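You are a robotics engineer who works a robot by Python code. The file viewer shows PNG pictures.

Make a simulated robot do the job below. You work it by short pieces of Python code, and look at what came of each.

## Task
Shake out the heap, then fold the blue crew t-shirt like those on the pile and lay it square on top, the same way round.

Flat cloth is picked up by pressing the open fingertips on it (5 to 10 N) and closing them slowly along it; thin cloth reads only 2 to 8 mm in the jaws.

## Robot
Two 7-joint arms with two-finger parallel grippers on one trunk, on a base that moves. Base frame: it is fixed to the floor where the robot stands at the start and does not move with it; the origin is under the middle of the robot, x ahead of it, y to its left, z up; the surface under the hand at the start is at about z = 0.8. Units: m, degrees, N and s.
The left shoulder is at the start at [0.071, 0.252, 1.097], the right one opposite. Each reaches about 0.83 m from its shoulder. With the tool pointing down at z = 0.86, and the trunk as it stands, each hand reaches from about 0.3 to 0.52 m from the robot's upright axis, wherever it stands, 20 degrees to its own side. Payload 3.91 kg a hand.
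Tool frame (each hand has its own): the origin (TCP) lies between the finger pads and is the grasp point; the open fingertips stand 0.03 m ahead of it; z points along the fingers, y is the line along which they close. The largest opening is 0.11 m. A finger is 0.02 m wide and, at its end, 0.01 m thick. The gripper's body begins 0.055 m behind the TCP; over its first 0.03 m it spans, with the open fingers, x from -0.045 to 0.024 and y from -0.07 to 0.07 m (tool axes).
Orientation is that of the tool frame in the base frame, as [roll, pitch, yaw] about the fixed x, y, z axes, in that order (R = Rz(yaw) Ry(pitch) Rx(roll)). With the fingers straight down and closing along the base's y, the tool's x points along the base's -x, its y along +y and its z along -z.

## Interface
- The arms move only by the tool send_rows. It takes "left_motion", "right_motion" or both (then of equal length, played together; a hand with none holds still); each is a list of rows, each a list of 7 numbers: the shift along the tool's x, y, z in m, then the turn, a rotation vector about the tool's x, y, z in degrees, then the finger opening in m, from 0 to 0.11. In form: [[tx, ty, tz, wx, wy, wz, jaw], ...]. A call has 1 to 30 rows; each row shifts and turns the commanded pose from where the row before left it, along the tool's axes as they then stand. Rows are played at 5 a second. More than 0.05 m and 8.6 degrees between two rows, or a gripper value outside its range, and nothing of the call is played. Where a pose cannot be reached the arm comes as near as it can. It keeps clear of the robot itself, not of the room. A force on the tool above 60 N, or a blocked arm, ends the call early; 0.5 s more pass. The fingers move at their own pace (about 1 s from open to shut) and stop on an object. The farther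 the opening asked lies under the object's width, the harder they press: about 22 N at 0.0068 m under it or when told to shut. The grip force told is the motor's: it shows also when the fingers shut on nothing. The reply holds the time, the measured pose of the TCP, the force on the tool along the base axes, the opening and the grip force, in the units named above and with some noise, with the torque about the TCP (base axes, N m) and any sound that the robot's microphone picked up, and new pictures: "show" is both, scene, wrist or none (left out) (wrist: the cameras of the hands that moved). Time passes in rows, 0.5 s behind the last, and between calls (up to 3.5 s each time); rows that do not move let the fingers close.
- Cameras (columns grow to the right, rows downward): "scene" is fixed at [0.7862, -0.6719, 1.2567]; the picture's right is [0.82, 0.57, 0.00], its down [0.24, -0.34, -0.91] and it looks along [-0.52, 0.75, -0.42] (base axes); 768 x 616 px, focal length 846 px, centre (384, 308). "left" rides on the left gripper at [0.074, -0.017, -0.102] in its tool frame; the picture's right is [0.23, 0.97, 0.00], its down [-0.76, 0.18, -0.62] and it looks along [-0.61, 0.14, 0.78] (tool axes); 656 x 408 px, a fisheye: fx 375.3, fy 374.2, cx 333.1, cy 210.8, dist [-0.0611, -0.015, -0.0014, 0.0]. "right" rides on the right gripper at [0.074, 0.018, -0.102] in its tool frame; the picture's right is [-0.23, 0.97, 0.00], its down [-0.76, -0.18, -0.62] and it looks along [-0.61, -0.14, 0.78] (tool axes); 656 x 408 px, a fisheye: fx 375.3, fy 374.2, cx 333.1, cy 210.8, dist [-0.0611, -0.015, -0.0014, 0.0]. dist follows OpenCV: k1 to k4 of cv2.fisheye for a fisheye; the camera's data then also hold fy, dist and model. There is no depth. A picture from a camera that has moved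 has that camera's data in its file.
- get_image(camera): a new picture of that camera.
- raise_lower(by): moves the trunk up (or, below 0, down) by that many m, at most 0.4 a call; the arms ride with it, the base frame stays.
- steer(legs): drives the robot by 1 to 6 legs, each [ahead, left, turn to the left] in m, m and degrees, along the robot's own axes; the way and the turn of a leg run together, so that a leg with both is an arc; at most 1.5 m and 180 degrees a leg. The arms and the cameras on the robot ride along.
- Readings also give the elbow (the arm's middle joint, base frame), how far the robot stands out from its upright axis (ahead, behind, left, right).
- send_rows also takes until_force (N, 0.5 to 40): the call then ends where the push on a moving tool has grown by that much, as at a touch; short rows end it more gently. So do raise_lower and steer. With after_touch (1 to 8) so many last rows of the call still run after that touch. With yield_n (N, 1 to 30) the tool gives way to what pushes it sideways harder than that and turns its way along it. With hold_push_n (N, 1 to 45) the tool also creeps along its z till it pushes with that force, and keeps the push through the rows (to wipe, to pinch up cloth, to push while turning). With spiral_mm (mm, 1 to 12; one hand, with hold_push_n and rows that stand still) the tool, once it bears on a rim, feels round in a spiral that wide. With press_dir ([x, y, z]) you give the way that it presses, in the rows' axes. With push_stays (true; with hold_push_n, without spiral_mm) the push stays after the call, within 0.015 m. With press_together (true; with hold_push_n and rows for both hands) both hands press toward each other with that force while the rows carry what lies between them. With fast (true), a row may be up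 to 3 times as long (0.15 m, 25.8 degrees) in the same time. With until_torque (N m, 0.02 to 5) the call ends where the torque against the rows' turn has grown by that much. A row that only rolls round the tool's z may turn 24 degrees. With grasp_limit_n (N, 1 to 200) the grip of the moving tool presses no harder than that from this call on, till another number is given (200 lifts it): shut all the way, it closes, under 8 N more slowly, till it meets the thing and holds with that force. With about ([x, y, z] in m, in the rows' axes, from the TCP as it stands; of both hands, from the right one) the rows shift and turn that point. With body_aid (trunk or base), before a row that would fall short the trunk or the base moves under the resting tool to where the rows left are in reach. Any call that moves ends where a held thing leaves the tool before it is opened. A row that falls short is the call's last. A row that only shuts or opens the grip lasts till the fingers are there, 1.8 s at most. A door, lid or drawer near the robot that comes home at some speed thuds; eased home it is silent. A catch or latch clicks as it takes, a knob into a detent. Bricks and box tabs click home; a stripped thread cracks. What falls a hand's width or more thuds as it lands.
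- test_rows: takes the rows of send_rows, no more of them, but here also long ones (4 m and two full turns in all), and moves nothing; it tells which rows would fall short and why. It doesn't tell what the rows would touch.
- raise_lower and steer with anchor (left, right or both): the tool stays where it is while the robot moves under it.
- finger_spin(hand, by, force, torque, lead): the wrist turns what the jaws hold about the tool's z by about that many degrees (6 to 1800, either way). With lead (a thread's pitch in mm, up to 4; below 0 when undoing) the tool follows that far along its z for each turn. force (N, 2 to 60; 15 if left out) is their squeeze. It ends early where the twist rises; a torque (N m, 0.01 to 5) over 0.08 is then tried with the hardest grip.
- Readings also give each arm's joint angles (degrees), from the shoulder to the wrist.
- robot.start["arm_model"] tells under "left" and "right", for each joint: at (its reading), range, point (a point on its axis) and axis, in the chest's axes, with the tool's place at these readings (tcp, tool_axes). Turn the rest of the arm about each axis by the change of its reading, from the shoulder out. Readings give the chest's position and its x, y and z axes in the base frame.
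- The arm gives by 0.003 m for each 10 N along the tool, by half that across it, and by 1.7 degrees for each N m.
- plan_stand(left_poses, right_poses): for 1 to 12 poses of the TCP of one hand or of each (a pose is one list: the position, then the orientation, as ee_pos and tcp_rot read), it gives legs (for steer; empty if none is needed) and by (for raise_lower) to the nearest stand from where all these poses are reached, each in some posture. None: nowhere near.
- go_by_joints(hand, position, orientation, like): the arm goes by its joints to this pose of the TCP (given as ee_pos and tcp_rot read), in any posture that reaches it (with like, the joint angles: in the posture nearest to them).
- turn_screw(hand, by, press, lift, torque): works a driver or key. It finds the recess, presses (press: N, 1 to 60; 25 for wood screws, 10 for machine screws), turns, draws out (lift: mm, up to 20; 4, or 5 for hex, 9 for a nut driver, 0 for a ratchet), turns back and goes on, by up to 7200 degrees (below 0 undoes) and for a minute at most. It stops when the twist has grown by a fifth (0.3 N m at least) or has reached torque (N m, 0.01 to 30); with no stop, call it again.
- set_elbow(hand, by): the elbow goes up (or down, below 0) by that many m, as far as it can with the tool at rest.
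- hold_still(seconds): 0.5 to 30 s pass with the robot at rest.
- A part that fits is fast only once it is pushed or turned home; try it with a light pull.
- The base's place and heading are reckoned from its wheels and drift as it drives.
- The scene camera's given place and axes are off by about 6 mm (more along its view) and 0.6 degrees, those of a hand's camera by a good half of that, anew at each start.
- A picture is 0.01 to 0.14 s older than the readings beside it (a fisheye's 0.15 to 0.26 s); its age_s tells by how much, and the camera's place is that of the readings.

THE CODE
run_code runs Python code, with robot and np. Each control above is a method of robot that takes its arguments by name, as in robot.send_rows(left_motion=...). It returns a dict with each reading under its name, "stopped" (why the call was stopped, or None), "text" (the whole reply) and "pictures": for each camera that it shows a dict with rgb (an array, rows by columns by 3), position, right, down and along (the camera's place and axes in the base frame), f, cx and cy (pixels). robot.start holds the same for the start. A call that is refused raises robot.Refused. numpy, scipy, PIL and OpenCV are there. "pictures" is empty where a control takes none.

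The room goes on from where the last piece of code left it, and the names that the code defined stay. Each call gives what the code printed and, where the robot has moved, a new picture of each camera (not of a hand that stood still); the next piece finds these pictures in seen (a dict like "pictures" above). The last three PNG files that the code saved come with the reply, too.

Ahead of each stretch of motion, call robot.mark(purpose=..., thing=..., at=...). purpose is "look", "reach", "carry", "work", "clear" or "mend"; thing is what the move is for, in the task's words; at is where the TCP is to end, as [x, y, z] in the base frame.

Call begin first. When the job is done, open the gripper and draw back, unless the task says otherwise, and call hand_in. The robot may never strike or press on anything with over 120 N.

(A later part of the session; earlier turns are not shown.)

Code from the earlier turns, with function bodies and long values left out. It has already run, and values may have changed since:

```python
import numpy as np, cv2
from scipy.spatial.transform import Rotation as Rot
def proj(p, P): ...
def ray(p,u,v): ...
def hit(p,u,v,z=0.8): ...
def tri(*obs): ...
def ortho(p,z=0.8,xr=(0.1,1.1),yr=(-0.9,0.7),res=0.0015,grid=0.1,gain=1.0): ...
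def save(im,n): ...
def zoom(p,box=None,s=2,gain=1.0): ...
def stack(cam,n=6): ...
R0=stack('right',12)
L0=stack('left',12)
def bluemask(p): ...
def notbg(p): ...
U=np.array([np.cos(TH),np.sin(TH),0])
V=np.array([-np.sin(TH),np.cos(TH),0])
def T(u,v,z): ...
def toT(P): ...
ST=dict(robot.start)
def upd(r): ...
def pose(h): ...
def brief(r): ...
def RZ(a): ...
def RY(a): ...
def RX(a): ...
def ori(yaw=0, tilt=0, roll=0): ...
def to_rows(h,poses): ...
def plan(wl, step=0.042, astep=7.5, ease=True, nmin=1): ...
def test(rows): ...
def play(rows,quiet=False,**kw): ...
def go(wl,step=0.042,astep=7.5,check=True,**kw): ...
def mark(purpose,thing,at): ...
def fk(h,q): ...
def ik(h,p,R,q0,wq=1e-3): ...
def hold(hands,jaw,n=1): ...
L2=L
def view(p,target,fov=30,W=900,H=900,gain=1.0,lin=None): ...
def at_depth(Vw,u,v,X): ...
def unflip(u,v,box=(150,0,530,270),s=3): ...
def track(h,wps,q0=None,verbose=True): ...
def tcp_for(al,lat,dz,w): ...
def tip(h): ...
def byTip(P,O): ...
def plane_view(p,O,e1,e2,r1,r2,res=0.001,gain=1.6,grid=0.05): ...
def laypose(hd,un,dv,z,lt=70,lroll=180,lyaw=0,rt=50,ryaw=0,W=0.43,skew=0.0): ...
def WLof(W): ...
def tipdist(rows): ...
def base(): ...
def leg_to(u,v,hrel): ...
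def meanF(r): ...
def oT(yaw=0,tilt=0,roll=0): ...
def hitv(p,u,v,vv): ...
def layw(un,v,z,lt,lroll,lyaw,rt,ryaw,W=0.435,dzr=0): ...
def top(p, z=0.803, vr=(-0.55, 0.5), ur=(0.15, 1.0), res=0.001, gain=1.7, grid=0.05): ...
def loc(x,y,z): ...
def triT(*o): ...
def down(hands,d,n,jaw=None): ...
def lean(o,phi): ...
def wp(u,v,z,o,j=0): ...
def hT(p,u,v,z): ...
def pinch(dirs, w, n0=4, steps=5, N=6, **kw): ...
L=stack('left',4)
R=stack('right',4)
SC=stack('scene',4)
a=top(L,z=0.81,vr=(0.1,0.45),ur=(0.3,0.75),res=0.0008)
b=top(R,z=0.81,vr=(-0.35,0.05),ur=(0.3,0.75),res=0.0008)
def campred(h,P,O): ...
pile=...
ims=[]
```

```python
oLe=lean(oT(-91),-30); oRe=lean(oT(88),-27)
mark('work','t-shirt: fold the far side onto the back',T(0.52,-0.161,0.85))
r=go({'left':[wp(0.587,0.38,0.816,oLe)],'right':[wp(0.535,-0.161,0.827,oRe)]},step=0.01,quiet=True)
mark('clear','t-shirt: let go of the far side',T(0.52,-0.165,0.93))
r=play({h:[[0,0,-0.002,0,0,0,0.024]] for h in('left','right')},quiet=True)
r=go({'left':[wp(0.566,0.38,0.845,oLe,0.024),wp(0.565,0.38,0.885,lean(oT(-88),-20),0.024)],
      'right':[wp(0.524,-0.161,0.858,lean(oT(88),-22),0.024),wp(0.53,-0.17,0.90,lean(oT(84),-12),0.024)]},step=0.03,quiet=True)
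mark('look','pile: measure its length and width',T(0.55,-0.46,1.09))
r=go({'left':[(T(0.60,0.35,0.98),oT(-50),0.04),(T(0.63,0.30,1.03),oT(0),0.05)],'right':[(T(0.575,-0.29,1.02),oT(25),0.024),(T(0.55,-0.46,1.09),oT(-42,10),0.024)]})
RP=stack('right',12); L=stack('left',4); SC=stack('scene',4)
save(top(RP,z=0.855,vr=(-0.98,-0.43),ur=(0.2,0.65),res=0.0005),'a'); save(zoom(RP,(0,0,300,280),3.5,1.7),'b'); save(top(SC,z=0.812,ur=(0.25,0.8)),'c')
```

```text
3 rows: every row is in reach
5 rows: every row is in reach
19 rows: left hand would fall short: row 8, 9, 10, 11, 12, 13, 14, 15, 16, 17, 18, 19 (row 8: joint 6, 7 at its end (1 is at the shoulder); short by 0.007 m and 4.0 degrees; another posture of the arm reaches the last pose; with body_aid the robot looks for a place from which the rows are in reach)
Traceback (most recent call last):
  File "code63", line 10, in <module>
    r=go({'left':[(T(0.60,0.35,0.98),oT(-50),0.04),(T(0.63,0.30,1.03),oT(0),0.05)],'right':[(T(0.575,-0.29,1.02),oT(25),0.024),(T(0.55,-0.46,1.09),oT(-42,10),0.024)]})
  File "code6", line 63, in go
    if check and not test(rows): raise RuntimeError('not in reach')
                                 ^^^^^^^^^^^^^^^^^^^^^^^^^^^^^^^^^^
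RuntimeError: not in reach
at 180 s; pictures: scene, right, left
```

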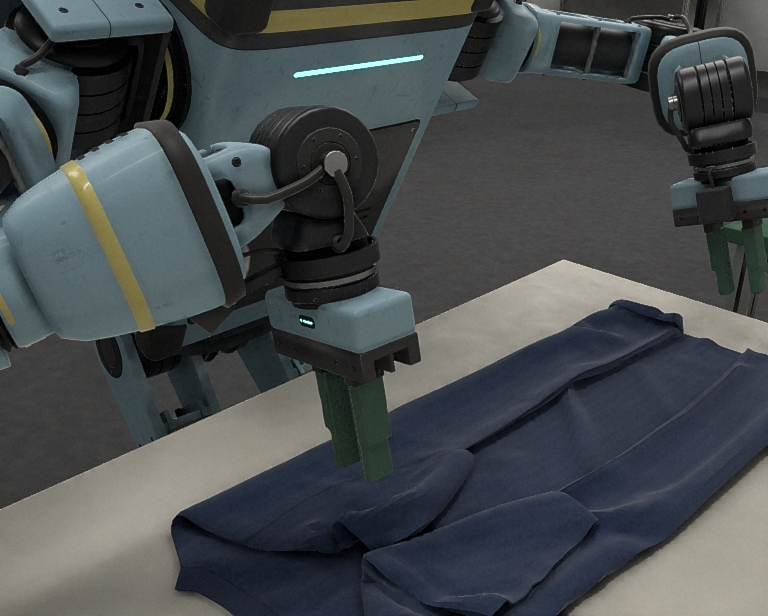

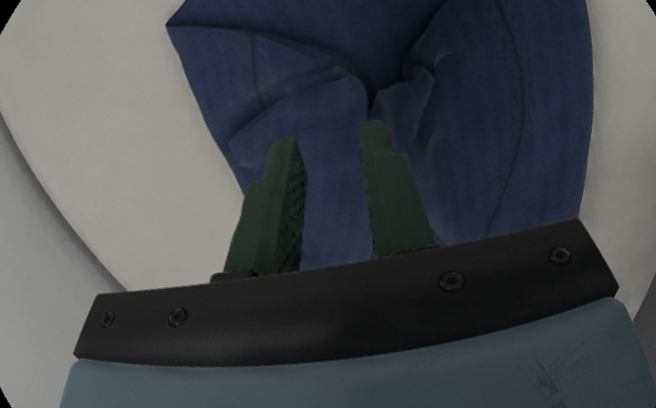

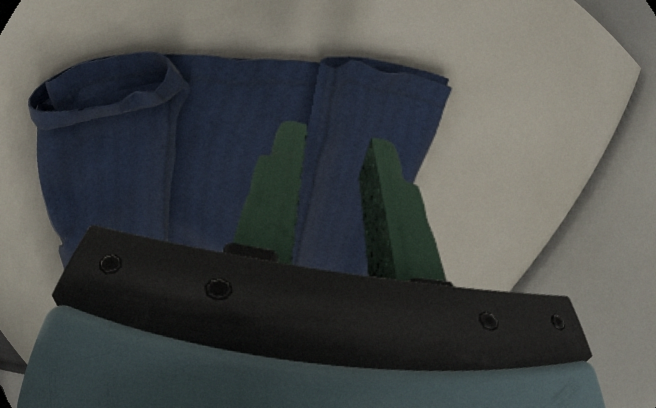

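```python
r=go({'left':[(T(0.60,0.37,0.96),oT(-130),0.04),(T(0.64,0.36,0.98),oT(-180),0.05)],'right':[(T(0.575,-0.29,1.02),oT(25),0.024),(T(0.55,-0.46,1.09),oT(-42,10),0.024)]})
RP=stack('right',12); L=stack('left',4); SC=stack('scene',4)
save(top(RP,z=0.855,vr=(-0.98,-0.43),ur=(0.2,0.65),res=0.0005),'a'); save(zoom(RP,(0,0,300,280),3.5,1.7),'b'); save(top(SC,z=0.812,ur=(0.25,0.8)),'c')
```

```text
19 rows: every row is in reach
t 184.8 stopped: None
  left pos [0.6946 0.2382 0.9795] T [0.64 0.36 0.98] rot [-179.8, 0.1, -10.1] F [-0.1, 0.0, 0.2] gap 0.0502 gf 0.1 q [107.5, 50.6, -70.8, 97.6, -94.6, 102.7, 45.7]
  right pos [ 0.4575 -0.5506  1.0903] T [ 0.549 -0.459  1.09 ] rot [-179.9, 10.0, 127.3] F [0.1, 0.4, -0.4] gap 0.0237 gf 0.1 q [106.4, 80.1, -52.7, 102.3, 84.4, -112.2, 60.9]
  base [0.1253, 0.0383, -10.4] chest [0.1681, 0.0311, 1.1436]
at 185 s; pictures: scene, right, left, a.png, b.png, c.png
```

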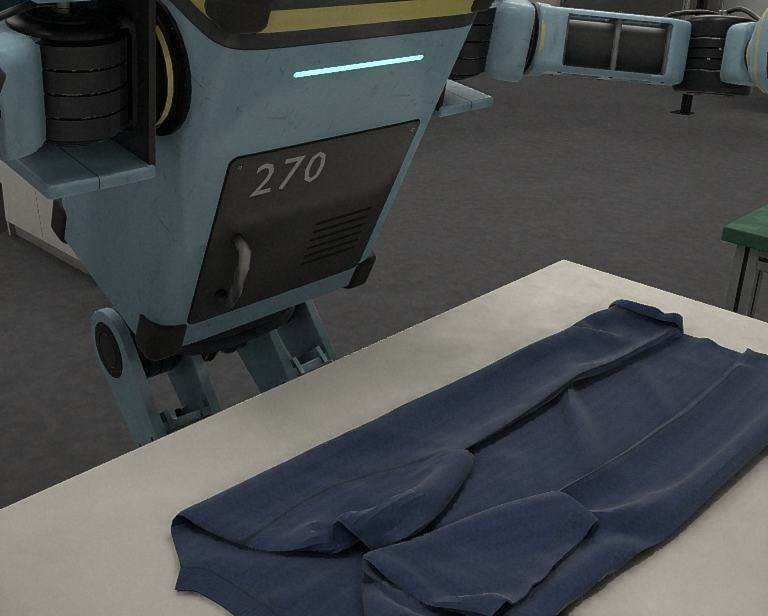

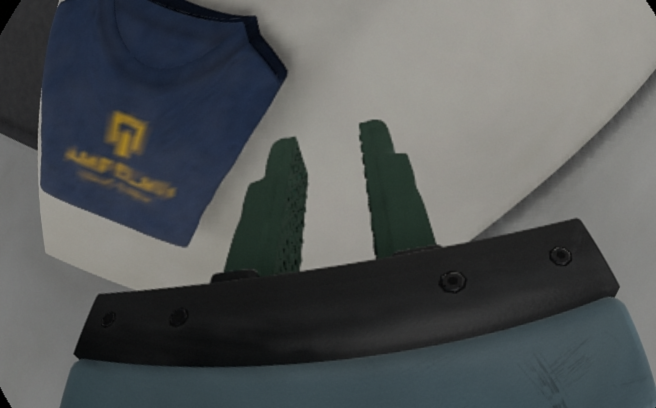

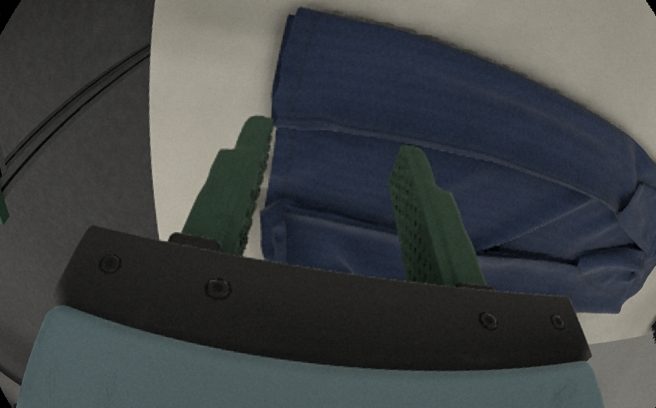

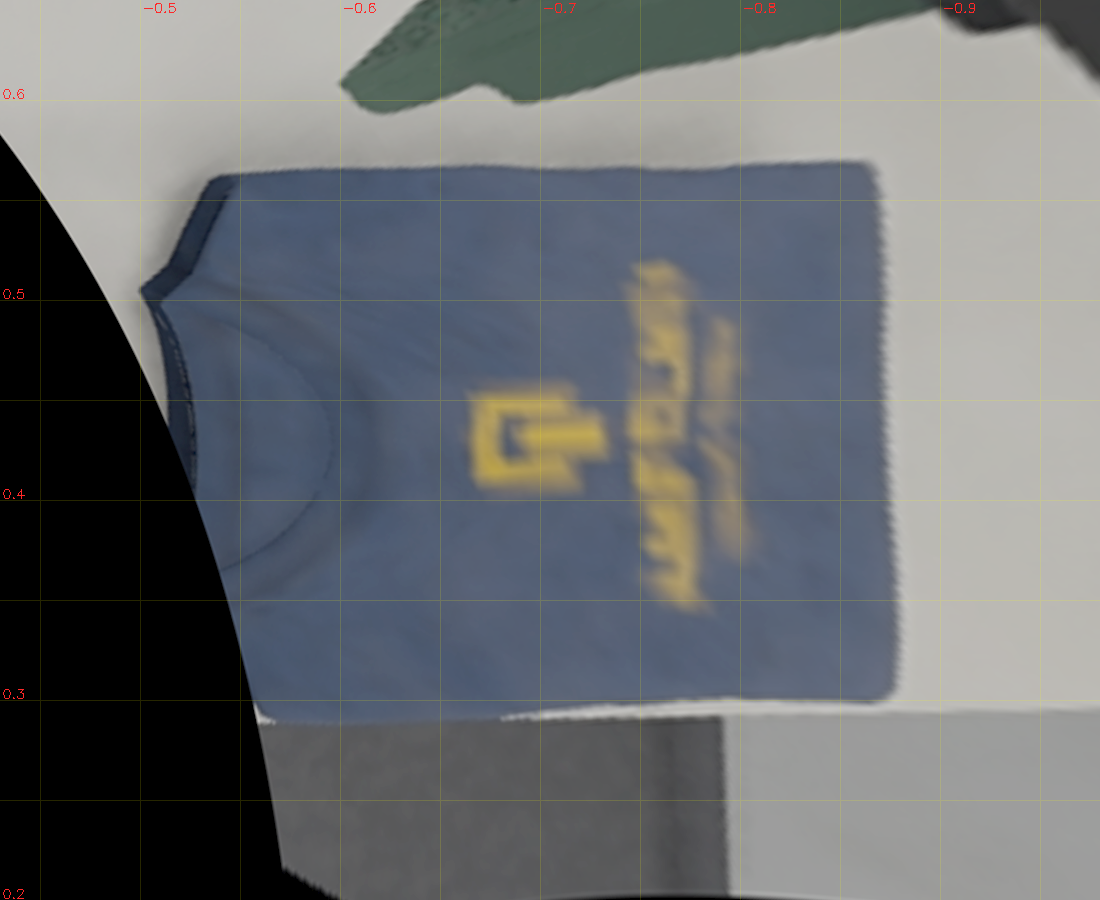

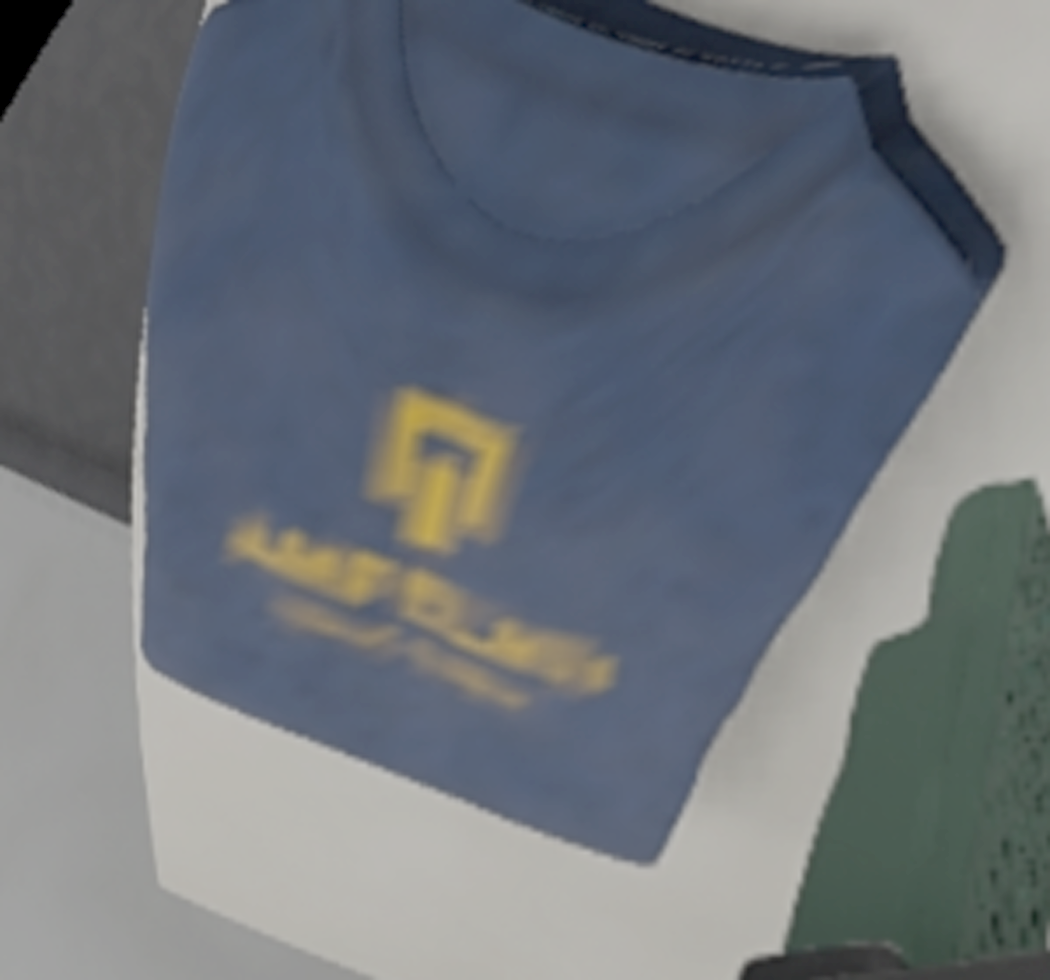

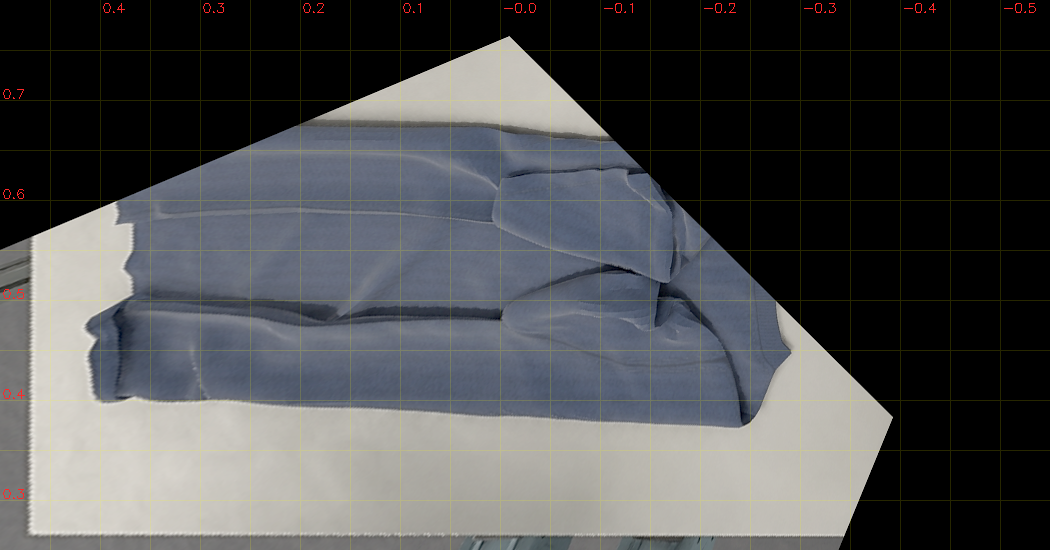

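```python
def px_from_top(p,z,vr,ur,res,c,r): return proj(p,T(ur[1]-r*res,vr[1]-c*res,z))
print('far collar tip',triT((RP,852/3.5,78/3.5),(R0,418/4,640/4)))
print('far shoulder',triT((RP,978/3.5,288/3.5),(R0,390/4,815/4)))
print('neck low',triT((RP,575/3.5,238/3.5),(R0,193/4,490/4)))
print('logo far top',triT((RP,520/3.5,428/3.5),(R0,112/4,603/4)))
print('logo near top',triT((RP,402/3.5,387/3.5),(R0,78/4,498/4)))
def o2px(p,x,y,z=0.845): return proj(p,np.array([x,y,z]))
print('far bottom',triT((RP,655/3.5,864/3.5),(L2,*o2px(L2,0.413,-1.02))))
print('near bottom',triT((RP,143/3.5,662/3.5),(L2,*o2px(L2,0.143,-0.968))))
print('table corner',hT(RP,160/3.5,885/3.5,0.8),np.round(toT(hit(L2,*o2px(L2,0.085,-1.048),0.8)),3))
a=top(RP,z=0.86,vr=(-0.98,-0.43),ur=(0.2,0.65),res=0.001); b=top(R0,z=0.86,vr=(-0.98,-0.43),ur=(0.2,0.65),res=0.001); c=top(L2,z=0.86,vr=(-0.98,-0.43),ur=(0.2,0.65),res=0.001)
save(np.hstack([a,b,c]),'a')
L=stack('left',6); save(top(L,z=0.808,vr=(0.2,0.48),ur=(0.36,0.72),res=0.0004),'b')
brief(ST)
```

```text
far collar tip (array([ 0.499, -0.514,  0.847]), [0.001, 0.001])
far shoulder (array([ 0.559, -0.548,  0.861]), [0.0011, 0.0011])
neck low (array([ 0.437, -0.624,  0.816]), [0.0091, 0.0091])
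logo far top (array([ 0.454, -0.664,  0.856]), [0.0007, 0.0007])
logo near top (array([ 0.409, -0.67 ,  0.852]), [0.0005, 0.0005])
far bottom (array([ 0.569, -0.847,  0.866]), [0.0007, 0.0007])
near bottom (array([ 0.31 , -0.857,  0.865]), [0.0034, 0.0034])
table corner [ 0.266 -1.206  0.8  ] [ 0.274 -1.204  0.8  ]
t 184.8 stopped: None
  left pos [0.6946 0.2382 0.9795] T [0.64 0.36 0.98] rot [-179.8, 0.1, -10.1] F [-0.1, 0.0, 0.2] gap 0.0502 gf 0.1 q [107.5, 50.6, -70.8, 97.6, -94.6, 102.7, 45.7]
  right pos [ 0.4575 -0.5506  1.0903] T [ 0.549 -0.459  1.09 ] rot [-179.9, 10.0, 127.3] F [0.1, 0.4, -0.4] gap 0.0237 gf 0.1 q [106.4, 80.1, -52.7, 102.3, 84.4, -112.2, 60.9]
  base [0.1253, 0.0383, -10.4] chest [0.1681, 0.0311, 1.1436]
at 185 s; pictures: a.png, b.png
```

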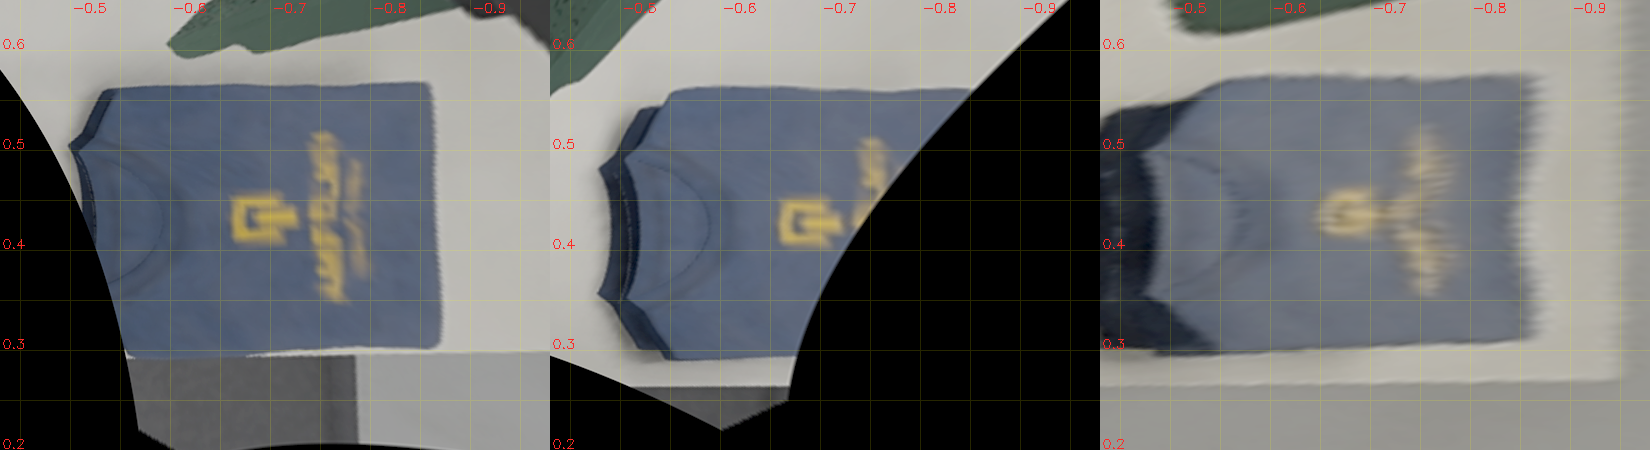

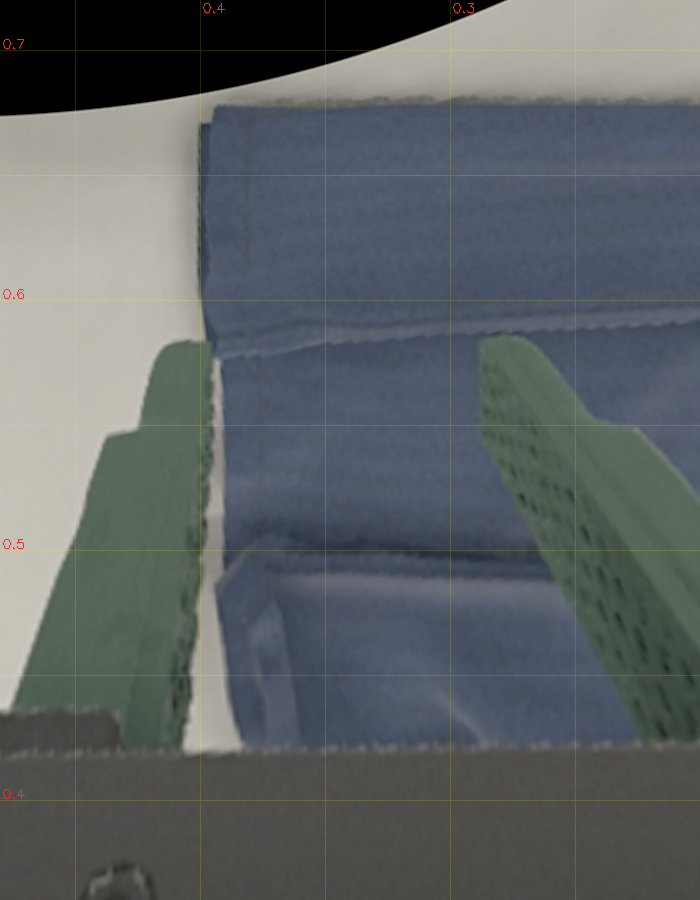

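```python
def leanU(o,phi): return Rot.from_rotvec(U*np.radians(phi))*o   # phi>0: fingers point toward +v
print(leanU(oT(0),20).apply([0,0,1])@V)
bT=toT(base()[0]); print(bT)
for u0,v0 in((0.05,0.27),(0.06,0.29),(0.04,0.25)):
    du,dv=bT[0]-u0,bT[1]-v0; SH=0.43
    def rel(u,v,z,o,j,sh=0): return wp(u+du,v+dv+sh,z,o,j)
    Lw=[rel(0.645,0.395,0.9,oT(180),0.05),rel(0.645,0.395,0.805,oT(180),0.05),rel(0.64,0.27,0.96,oT(180),0),rel(0.635,-0.235,0.835,leanU(oT(180),20),0,SH)]
    Rw=[rel(0.435,0.385,0.9,oT(0),0.05),rel(0.435,0.385,0.805,oT(0),0.05),rel(0.43,0.27,0.96,oT(0),0),rel(0.425,-0.235,0.835,leanU(oT(0),20),0,SH)]
    print(u0,v0); test(plan({'left':Lw,'right':Rw}))
```

```text
0.34202014332566877
[0.1163 0.0603 0.    ]
0.05 0.27
41 rows: left hand would fall short: row 20, 21 (row 20: the arm would meet the robot's body; short by 0.068 m and 6.0 degrees; no clear posture reaches the last pose from here; it does with the base 0.1 m ahead and 0.0 to the left; it does with the tool turned by [-5.0, -28.0, -10.0] degrees about the base axes; with body_aid the robot looks for a place from which the rows are in reach)
0.06 0.29
40 rows: left hand would fall short: row 19, 20 (row 19: the arm would meet the robot's body; short by 0.049 m and 6.0 degrees; no clear posture reaches the last pose from here; it does with the base 0.071 m ahead and -0.071 to the left; it does with the tool turned by [-24.0, -16.0, -7.0] degrees about the base axes; with body_aid the robot looks for a place from which the rows are in reach)
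0.04 0.25
42 rows: left hand would fall short: row 20, 21 (row 20: the arm would meet the robot's body; short by 0.023 m and 3.0 degrees; no clear posture reaches the last pose from here; it does with the base 0.1 m ahead and 0.0 to the left; it does with the tool turned by [-5.0, -28.0, -10.0] degrees about the base axes; with body_aid the robot looks for a place from which the rows are in reach)
at 185 s; pictures: scene
```

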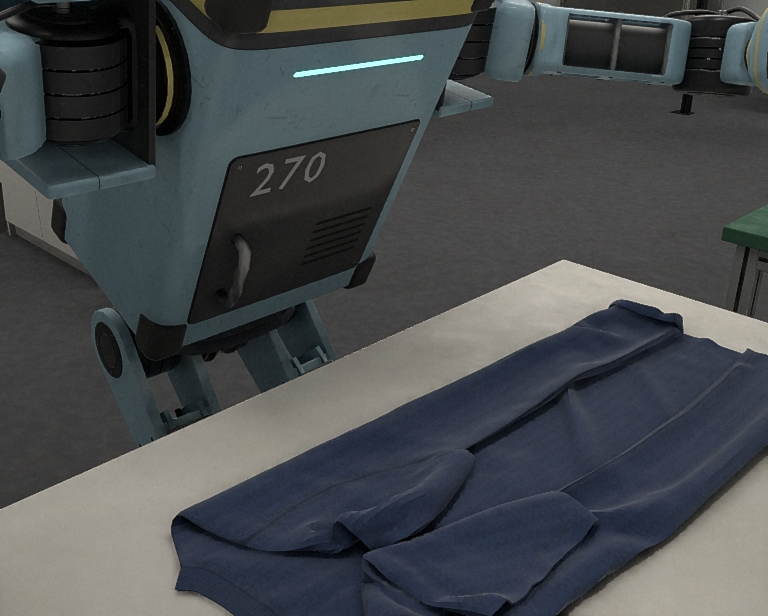

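```python
for u0,v0,SH,ph in((0.04,0.24,0.48,20),(0.04,0.225,0.465,20),(0.05,0.24,0.50,25)):
    du,dv=bT[0]-u0,bT[1]-v0
    def rel(u,v,z,o,j,sh=0): return wp(u+du,v+dv+sh,z,o,j)
    Lw=[rel(0.645,0.395,0.9,oT(180),0.05),rel(0.645,0.395,0.805,oT(180),0.05),rel(0.64,0.31,0.955,oT(180),0),rel(0.635,-0.24,0.835,leanU(oT(180),ph),0,SH)]
    Rw=[rel(0.435,0.385,0.9,oT(0),0.05),rel(0.435,0.385,0.805,oT(0),0.05),rel(0.43,0.31,0.955,oT(0),0),rel(0.425,-0.24,0.835,leanU(oT(0),ph),0,SH)]
    print(u0,v0,SH); test(plan({'left':Lw,'right':Rw}))
```

```text
0.04 0.24 0.48
41 rows: every row is in reach
0.04 0.225 0.465
42 rows: every row is in reach
0.05 0.24 0.5
41 rows: every row is in reach
at 185 s; pictures: scene
```

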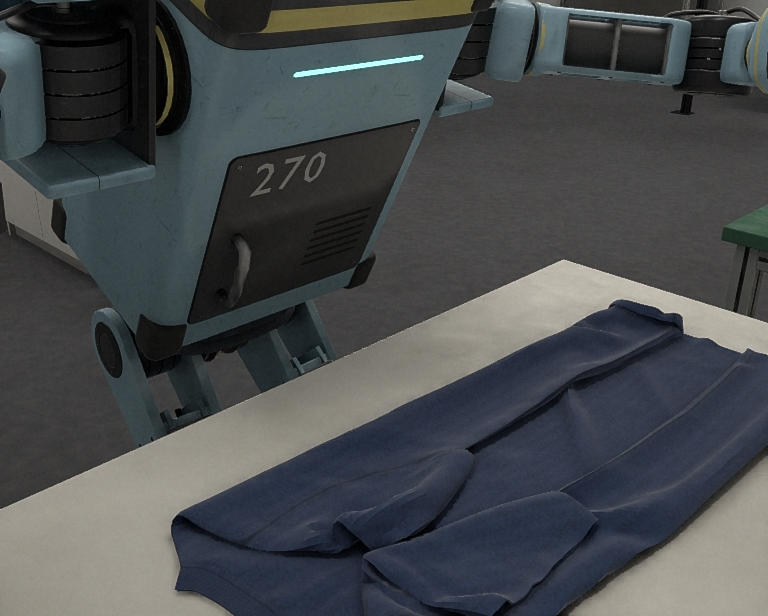

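```python
du,dv=bT[0]-0.04,bT[1]-0.24
mark('reach','hem of the t-shirt',T(0.435,0.385,0.835))
r=go({'left':[(T(0.68,0.29,0.96),oT(180),0.05),(T(0.645+du,0.395+dv,0.925),oT(180),0.05)],'right':[(T(0.54,-0.12,1.02),oT(-20,4),0.04),(T(0.435+du,0.385+dv,0.925),oT(0),0.06)]})
r=upd(robot.steer(legs=[leg_to(0.04,0.24,0)])); brief(r)
L=stack('left',6); R=stack('right',6); SC=stack('scene',4)
a=top(L,z=0.808,vr=(0.28,0.48),ur=(0.36,0.72),res=0.0004,gain=1.9); b=top(R,z=0.812,vr=(0.28,0.48),ur=(0.36,0.72),res=0.0004,gain=1.9); save(np.hstack([a,b]),'a')
```

```text
18 rows: every row is in reach
t 188.8 stopped: None
  left pos [0.7485 0.0826 0.9258] T [0.721 0.216 0.926] rot [179.9, -0.1, -10.5] F [0.0, 0.0, 0.0] gap 0.0502 gf 0.1 q [106.7, 23.5, -75.6, 72.2, -102.1, 96.6, 46.6]
  right pos [0.5396 0.1094 0.9239] T [0.511 0.205 0.924] rot [-179.7, 0.2, 169.5] F [-0.1, 0.1, -0.2] gap 0.0595 gf 0.0 q [109.8, -10.2, -86.4, 83.3, 82.3, -94.3, 93.3]
  base [0.1253, 0.0383, -10.4] chest [0.1681, 0.0311, 1.1438]
t 191.1 stopped: None
  left pos [0.704  0.2696 0.9257] T [0.644 0.392 0.926] rot [179.9, -0.1, -10.6] F [0.0, -0.1, 0.1] gap 0.0502 gf 0.1 q [106.7, 23.5, -75.6, 72.3, -102.1, 96.6, 46.6]
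  right pos [0.4959 0.2963 0.9239] T [0.434 0.381 0.924] rot [-179.9, 0.2, 169.4] F [0.3, 0.2, -0.3] gap 0.0595 gf 0.0 q [109.8, -10.1, -86.4, 83.4, 82.2, -94.2, 93.3]
  base [0.0771, 0.2241, -10.4] chest [0.1239, 0.2185, 1.144]
at 191 s; pictures: scene, right, left, a.png
```

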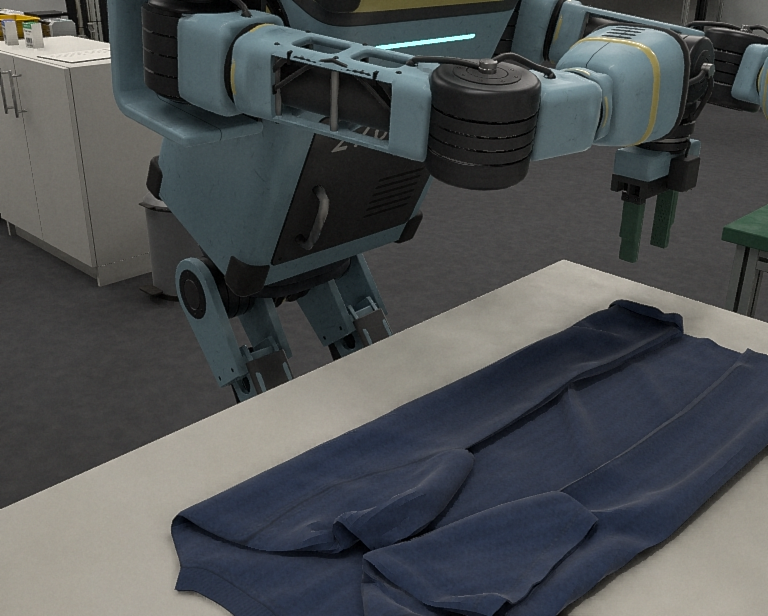

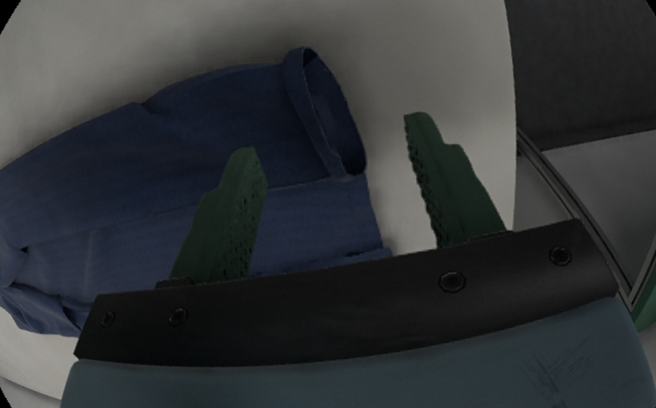

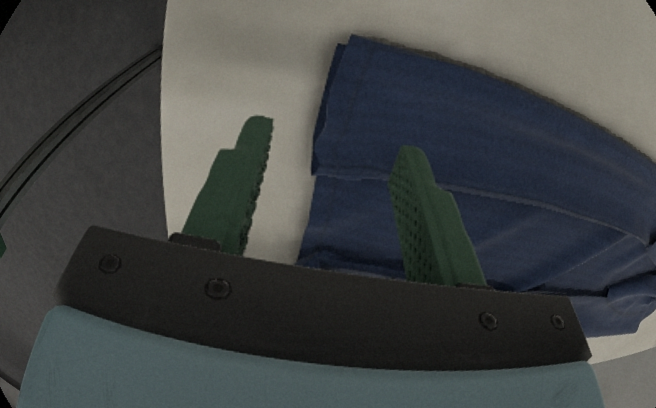

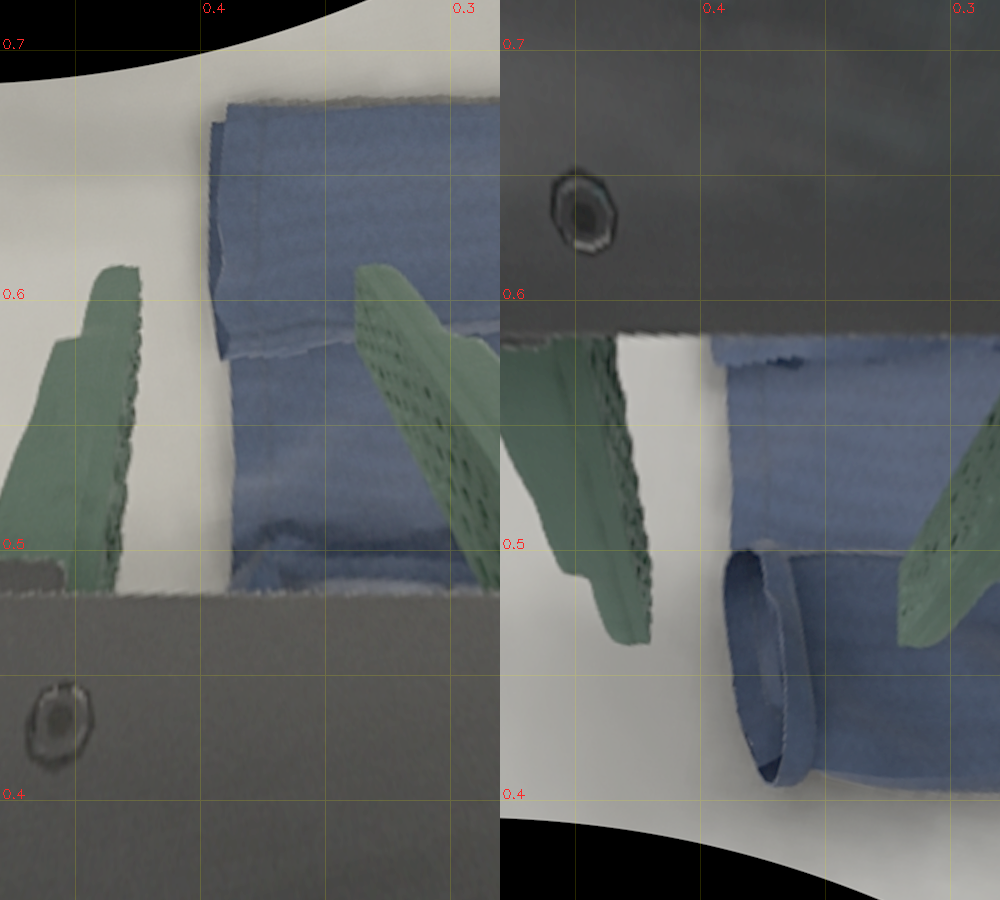

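```python
oLh=leanU(oT(180),-3); oRh=leanU(oT(0),-3)
r=go({'left':[wp(0.643,0.387,0.814,oLh,0.055)],'right':[wp(0.437,0.381,0.814,oRh,0.06)]},step=0.03,quiet=True)
r=play(down(('left','right'),0.02,7),until_force=3)
def pinch2(spec,n0=4,steps=5,N=6,**kw):
    rows={}
    for h,(d,w) in spec.items():
        dt=pose(h)[1].inv().apply(d)/steps
        js=list(np.linspace(w,0.012,steps)[1:])+[0.0]
        rows[h]=[[0,0,0,0,0,0,float(w)]]*n0+[[*map(float,dt),0,0,0,float(j)] for j in js]+[[0,0,0,0,0,0,0.0]]*2
    return play(rows,hold_push_n=N,**kw)
r=pinch2({'left':(-0.023*V,0.055),'right':(-0.022*V,0.06)})
```

```text
5 rows: every row is in reach
t 194.1 stopped: stopped in row 5 (left hand): the force on the tool changed by as much as was asked; the commanded pose now lies on the row's line, as far along as the tool got
  left pos [0.7022 0.2666 0.8357] T [0.643 0.389 0.836] rot [176.9, -0.1, -10.3] F [0.3, -0.3, 1.8] gap 0.055 gf 0.1 q [98.6, 23.0, -77.3, 69.2, -105.5, 86.6, 44.4]
  right pos [0.4983 0.2978 0.835 ] T [0.436 0.383 0.835] rot [-176.9, -0.1, 169.5] F [0.0, 0.1, 0.4] gap 0.0595 gf 0.1 q [102.8, -12.4, -94.2, 76.7, 76.9, -88.9, 90.2]
  base [0.077, 0.2245, -10.4] chest [0.1236, 0.2198, 1.1434]
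t 196.6 stopped: None
  left pos [0.6984 0.244  0.8365] T [0.643 0.366 0.836] rot [176.9, -0.3, -10.3] F [0.7, 1.0, 5.4] gap 0.0074 gf 5.0 q [98.9, 19.9, -77.5, 67.5, -106.0, 86.6, 45.9]
  right pos [0.4941 0.2765 0.8337] T [0.436 0.361 0.834] rot [-176.9, 0.1, 169.4] F [-0.4, 1.0, 7.0] gap 0.0077 gf 4.8 q [102.6, -8.4, -94.2, 81.8, 76.2, -89.2, 91.4]
  base [0.077, 0.2246, -10.4] chest [0.1232, 0.2201, 1.1435]
at 197 s; pictures: scene, right, left
```

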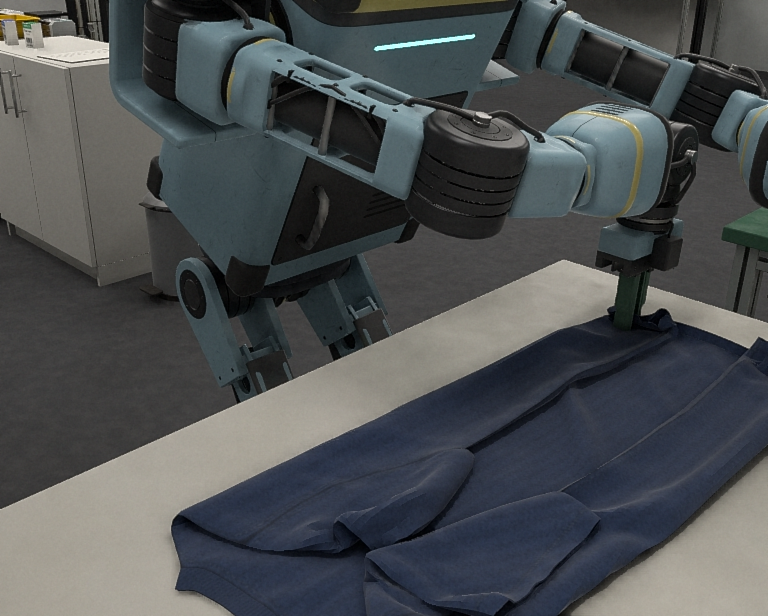

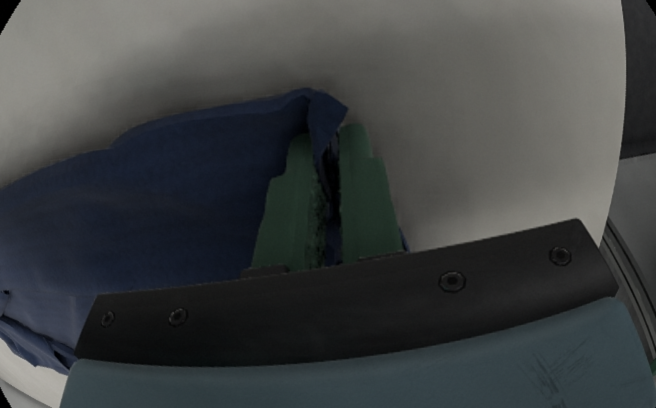

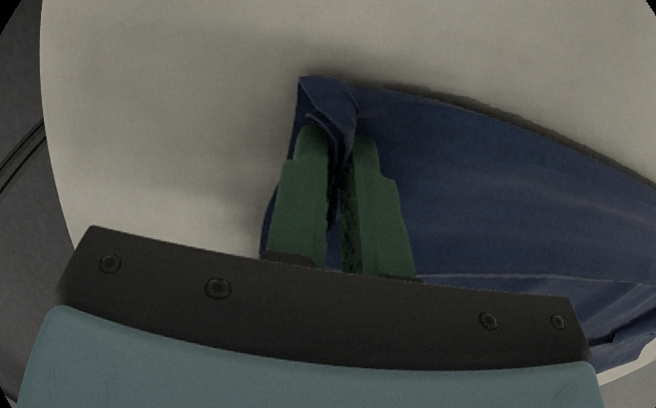

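```python
mark('work','t-shirt: fold the hem up to the shoulders',T(0.415,-0.22,0.86))
r=go({'left':[wp(0.644,0.358,0.84,oT(180)),wp(0.644,0.342,0.875,oT(180))],'right':[wp(0.435,0.353,0.84,oT(0)),wp(0.434,0.337,0.875,oT(0))]},step=0.025)
SC=stack('scene',3); L=stack('left',3); R=stack('right',3)
save(zoom(SC,(540,200,768,420),4,1.9),'a'); save(np.hstack([zoom(L,(200,30,480,280),2.5,1.9),zoom(R,(200,30,480,280),2.5,1.9)]),'b')
```

```text
5 rows: every row is in reach
t 198.1 stopped: None
  left pos [0.6953 0.2195 0.9024] T [0.644 0.341 0.902] rot [179.9, 0.3, -10.7] F [0.0, -0.1, -0.1] gap 0.0035 gf 21.9 q [105.4, 16.0, -76.8, 67.1, -103.9, 94.7, 48.8]
  right pos [0.4877 0.2524 0.902 ] T [0.434 0.336 0.902] rot [179.9, 0.1, 169.9] F [0.2, 0.0, -0.6] gap 0.0064 gf 2.2 q [107.1, -1.9, -87.2, 92.8, 80.1, -93.4, 93.9]
  base [0.077, 0.2246, -10.4] chest [0.124, 0.2198, 1.1434]
at 198 s; pictures: scene, right, left, a.png, b.png
```

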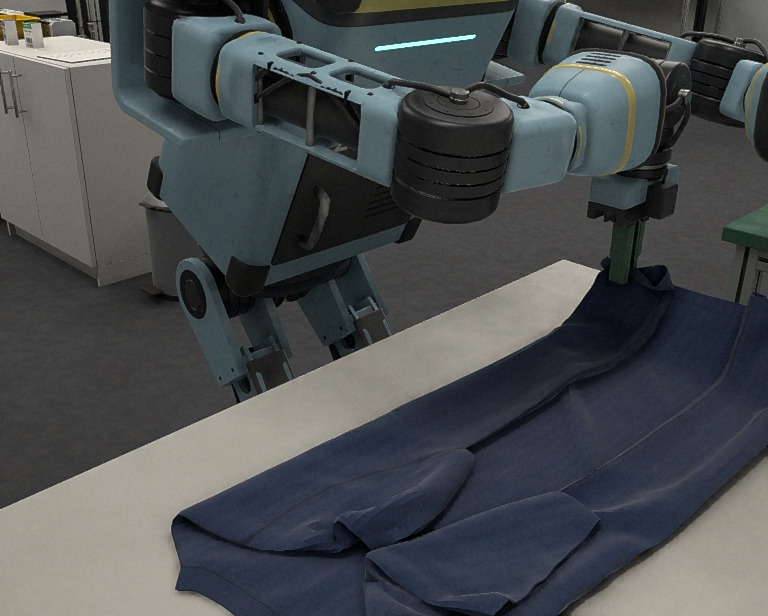

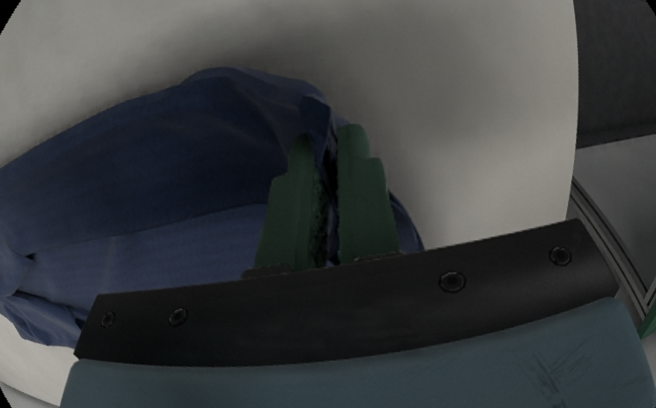

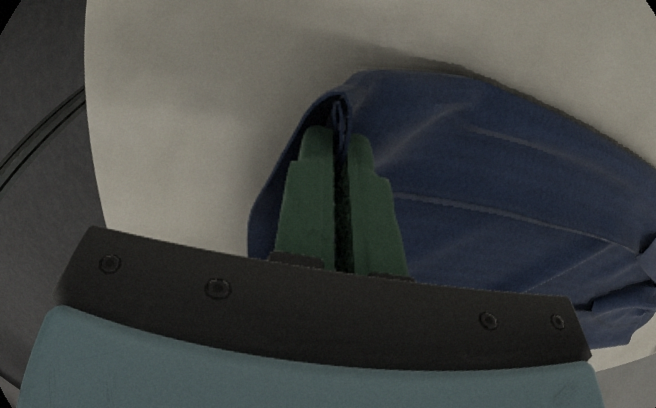

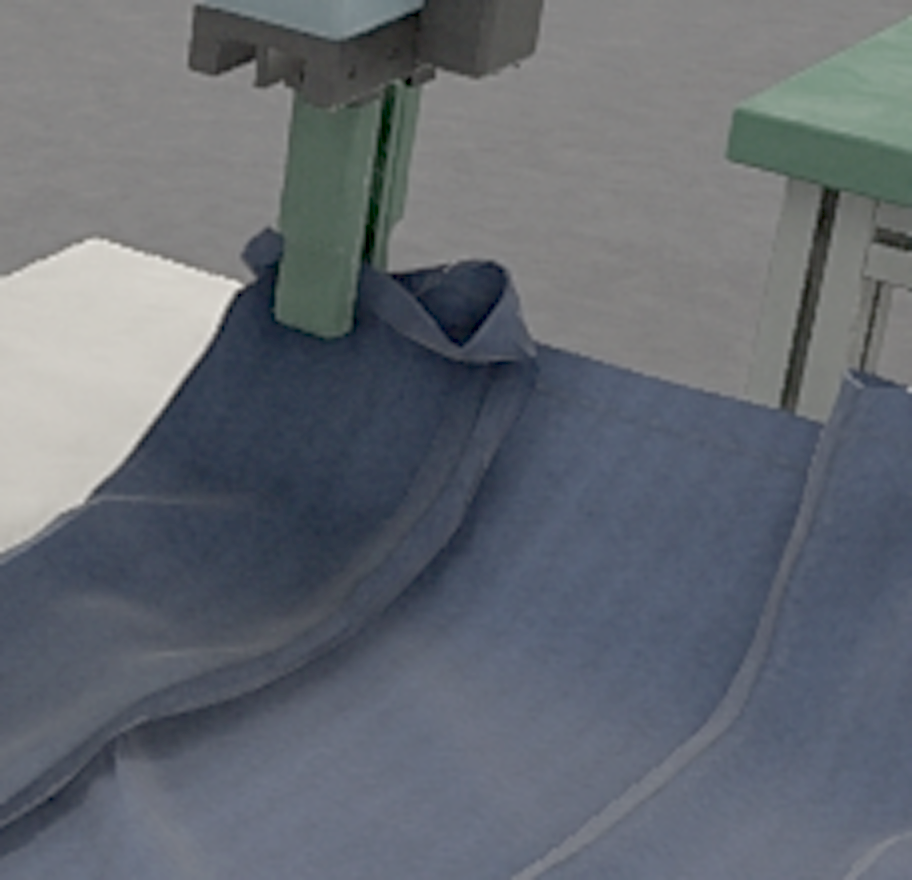

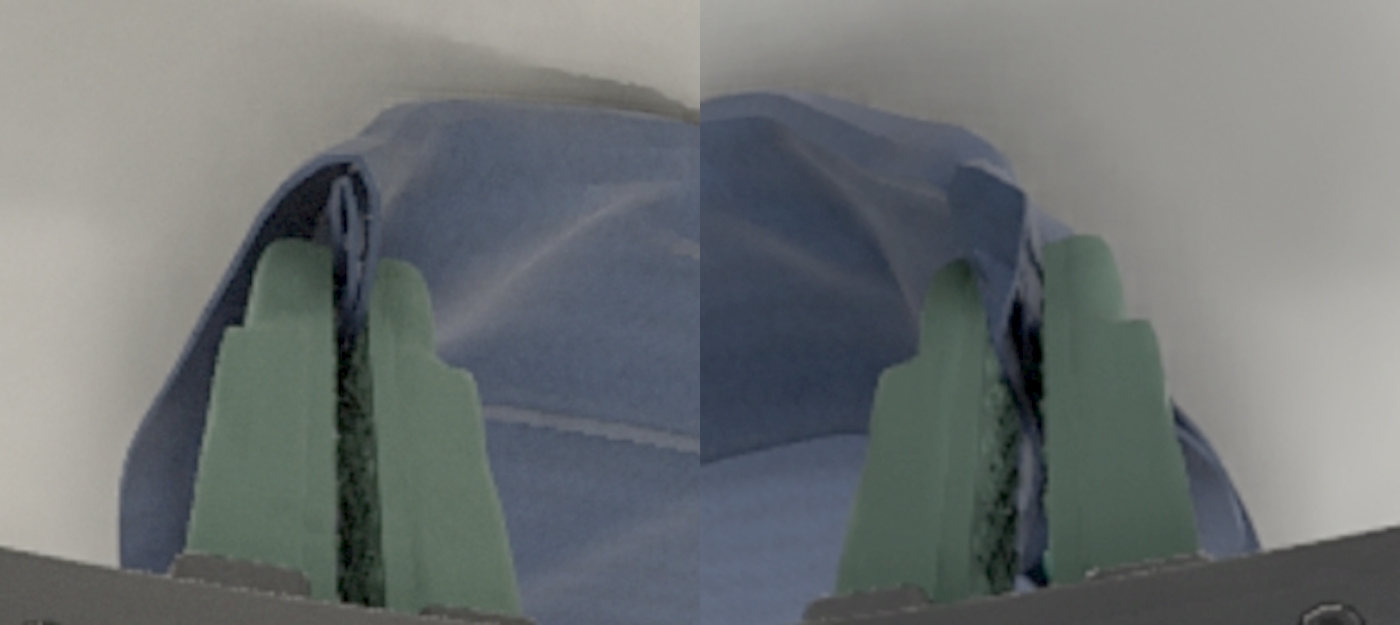

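```python
r=go({'left':[wp(0.644,0.295,0.97,leanU(oT(180),8))],'right':[wp(0.433,0.29,0.97,leanU(oT(0),8))]},step=0.03)
if not r['stopped'] and min(r['left_finger_gap'],r['right_finger_gap'])>0.0015:
    b=toT(base()[0])
    r=upd(robot.steer(legs=[leg_to(b[0]-0.016,b[1]-0.445,0)])); brief(r)
    print(toT(tip('left')),toT(tip('right')))
    SC=stack('scene',3); L=stack('left',3); R=stack('right',3)
    a=top(L,z=0.806,vr=(-0.36,0.1),ur=(0.3,0.75),res=0.0008,gain=1.9); b_=top(R,z=0.806,vr=(-0.36,0.1),ur=(0.3,0.75),res=0.0008,gain=1.9); save(np.hstack([a,b_]),'a')
```

```text
6 rows: every row is in reach
t 200.0 stopped: None
  left pos [0.6866 0.1694 0.9994] T [0.645 0.291 0.999] rot [-172.0, 0.2, -10.2] F [-0.1, -0.1, -0.3] gap 0.0035 gf 22.3 q [118.3, 4.1, -81.1, 56.3, -98.9, 104.6, 51.1]
  right pos [0.4783 0.2027 0.9999] T [0.434 0.286 1.   ] rot [172.1, -0.3, 169.5] F [0.4, -0.1, -1.1] gap 0.0064 gf 2.8 q [112.5, 9.7, -76.0, 105.6, 88.8, -96.0, 95.4]
  base [0.077, 0.2246, -10.4] chest [0.1243, 0.2195, 1.1429]
t 204.8 stopped: None
  left pos [ 0.5924 -0.265   0.9992] T [ 0.631 -0.154  0.999] rot [-172.0, 0.1, -10.2] F [-0.2, -0.1, -0.2] gap 0.0035 gf 22.4 q [118.2, 4.3, -81.0, 56.5, -98.9, 104.6, 51.2]
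  right pos [ 0.3848 -0.2319  1.    ] T [ 0.42  -0.159  1.   ] rot [172.1, -0.3, 169.5] F [0.4, 0.1, -0.5] gap 0.0064 gf 2.8 q [112.5, 9.6, -76.1, 105.6, 88.7, -96.0, 95.4]
  base [-0.0119, -0.2073, -10.3] chest [0.0304, -0.215, 1.1429]
[ 0.6304 -0.1495  0.9695] [ 0.4202 -0.1545  0.9703]
at 205 s; pictures: scene, right, left, a.png
```

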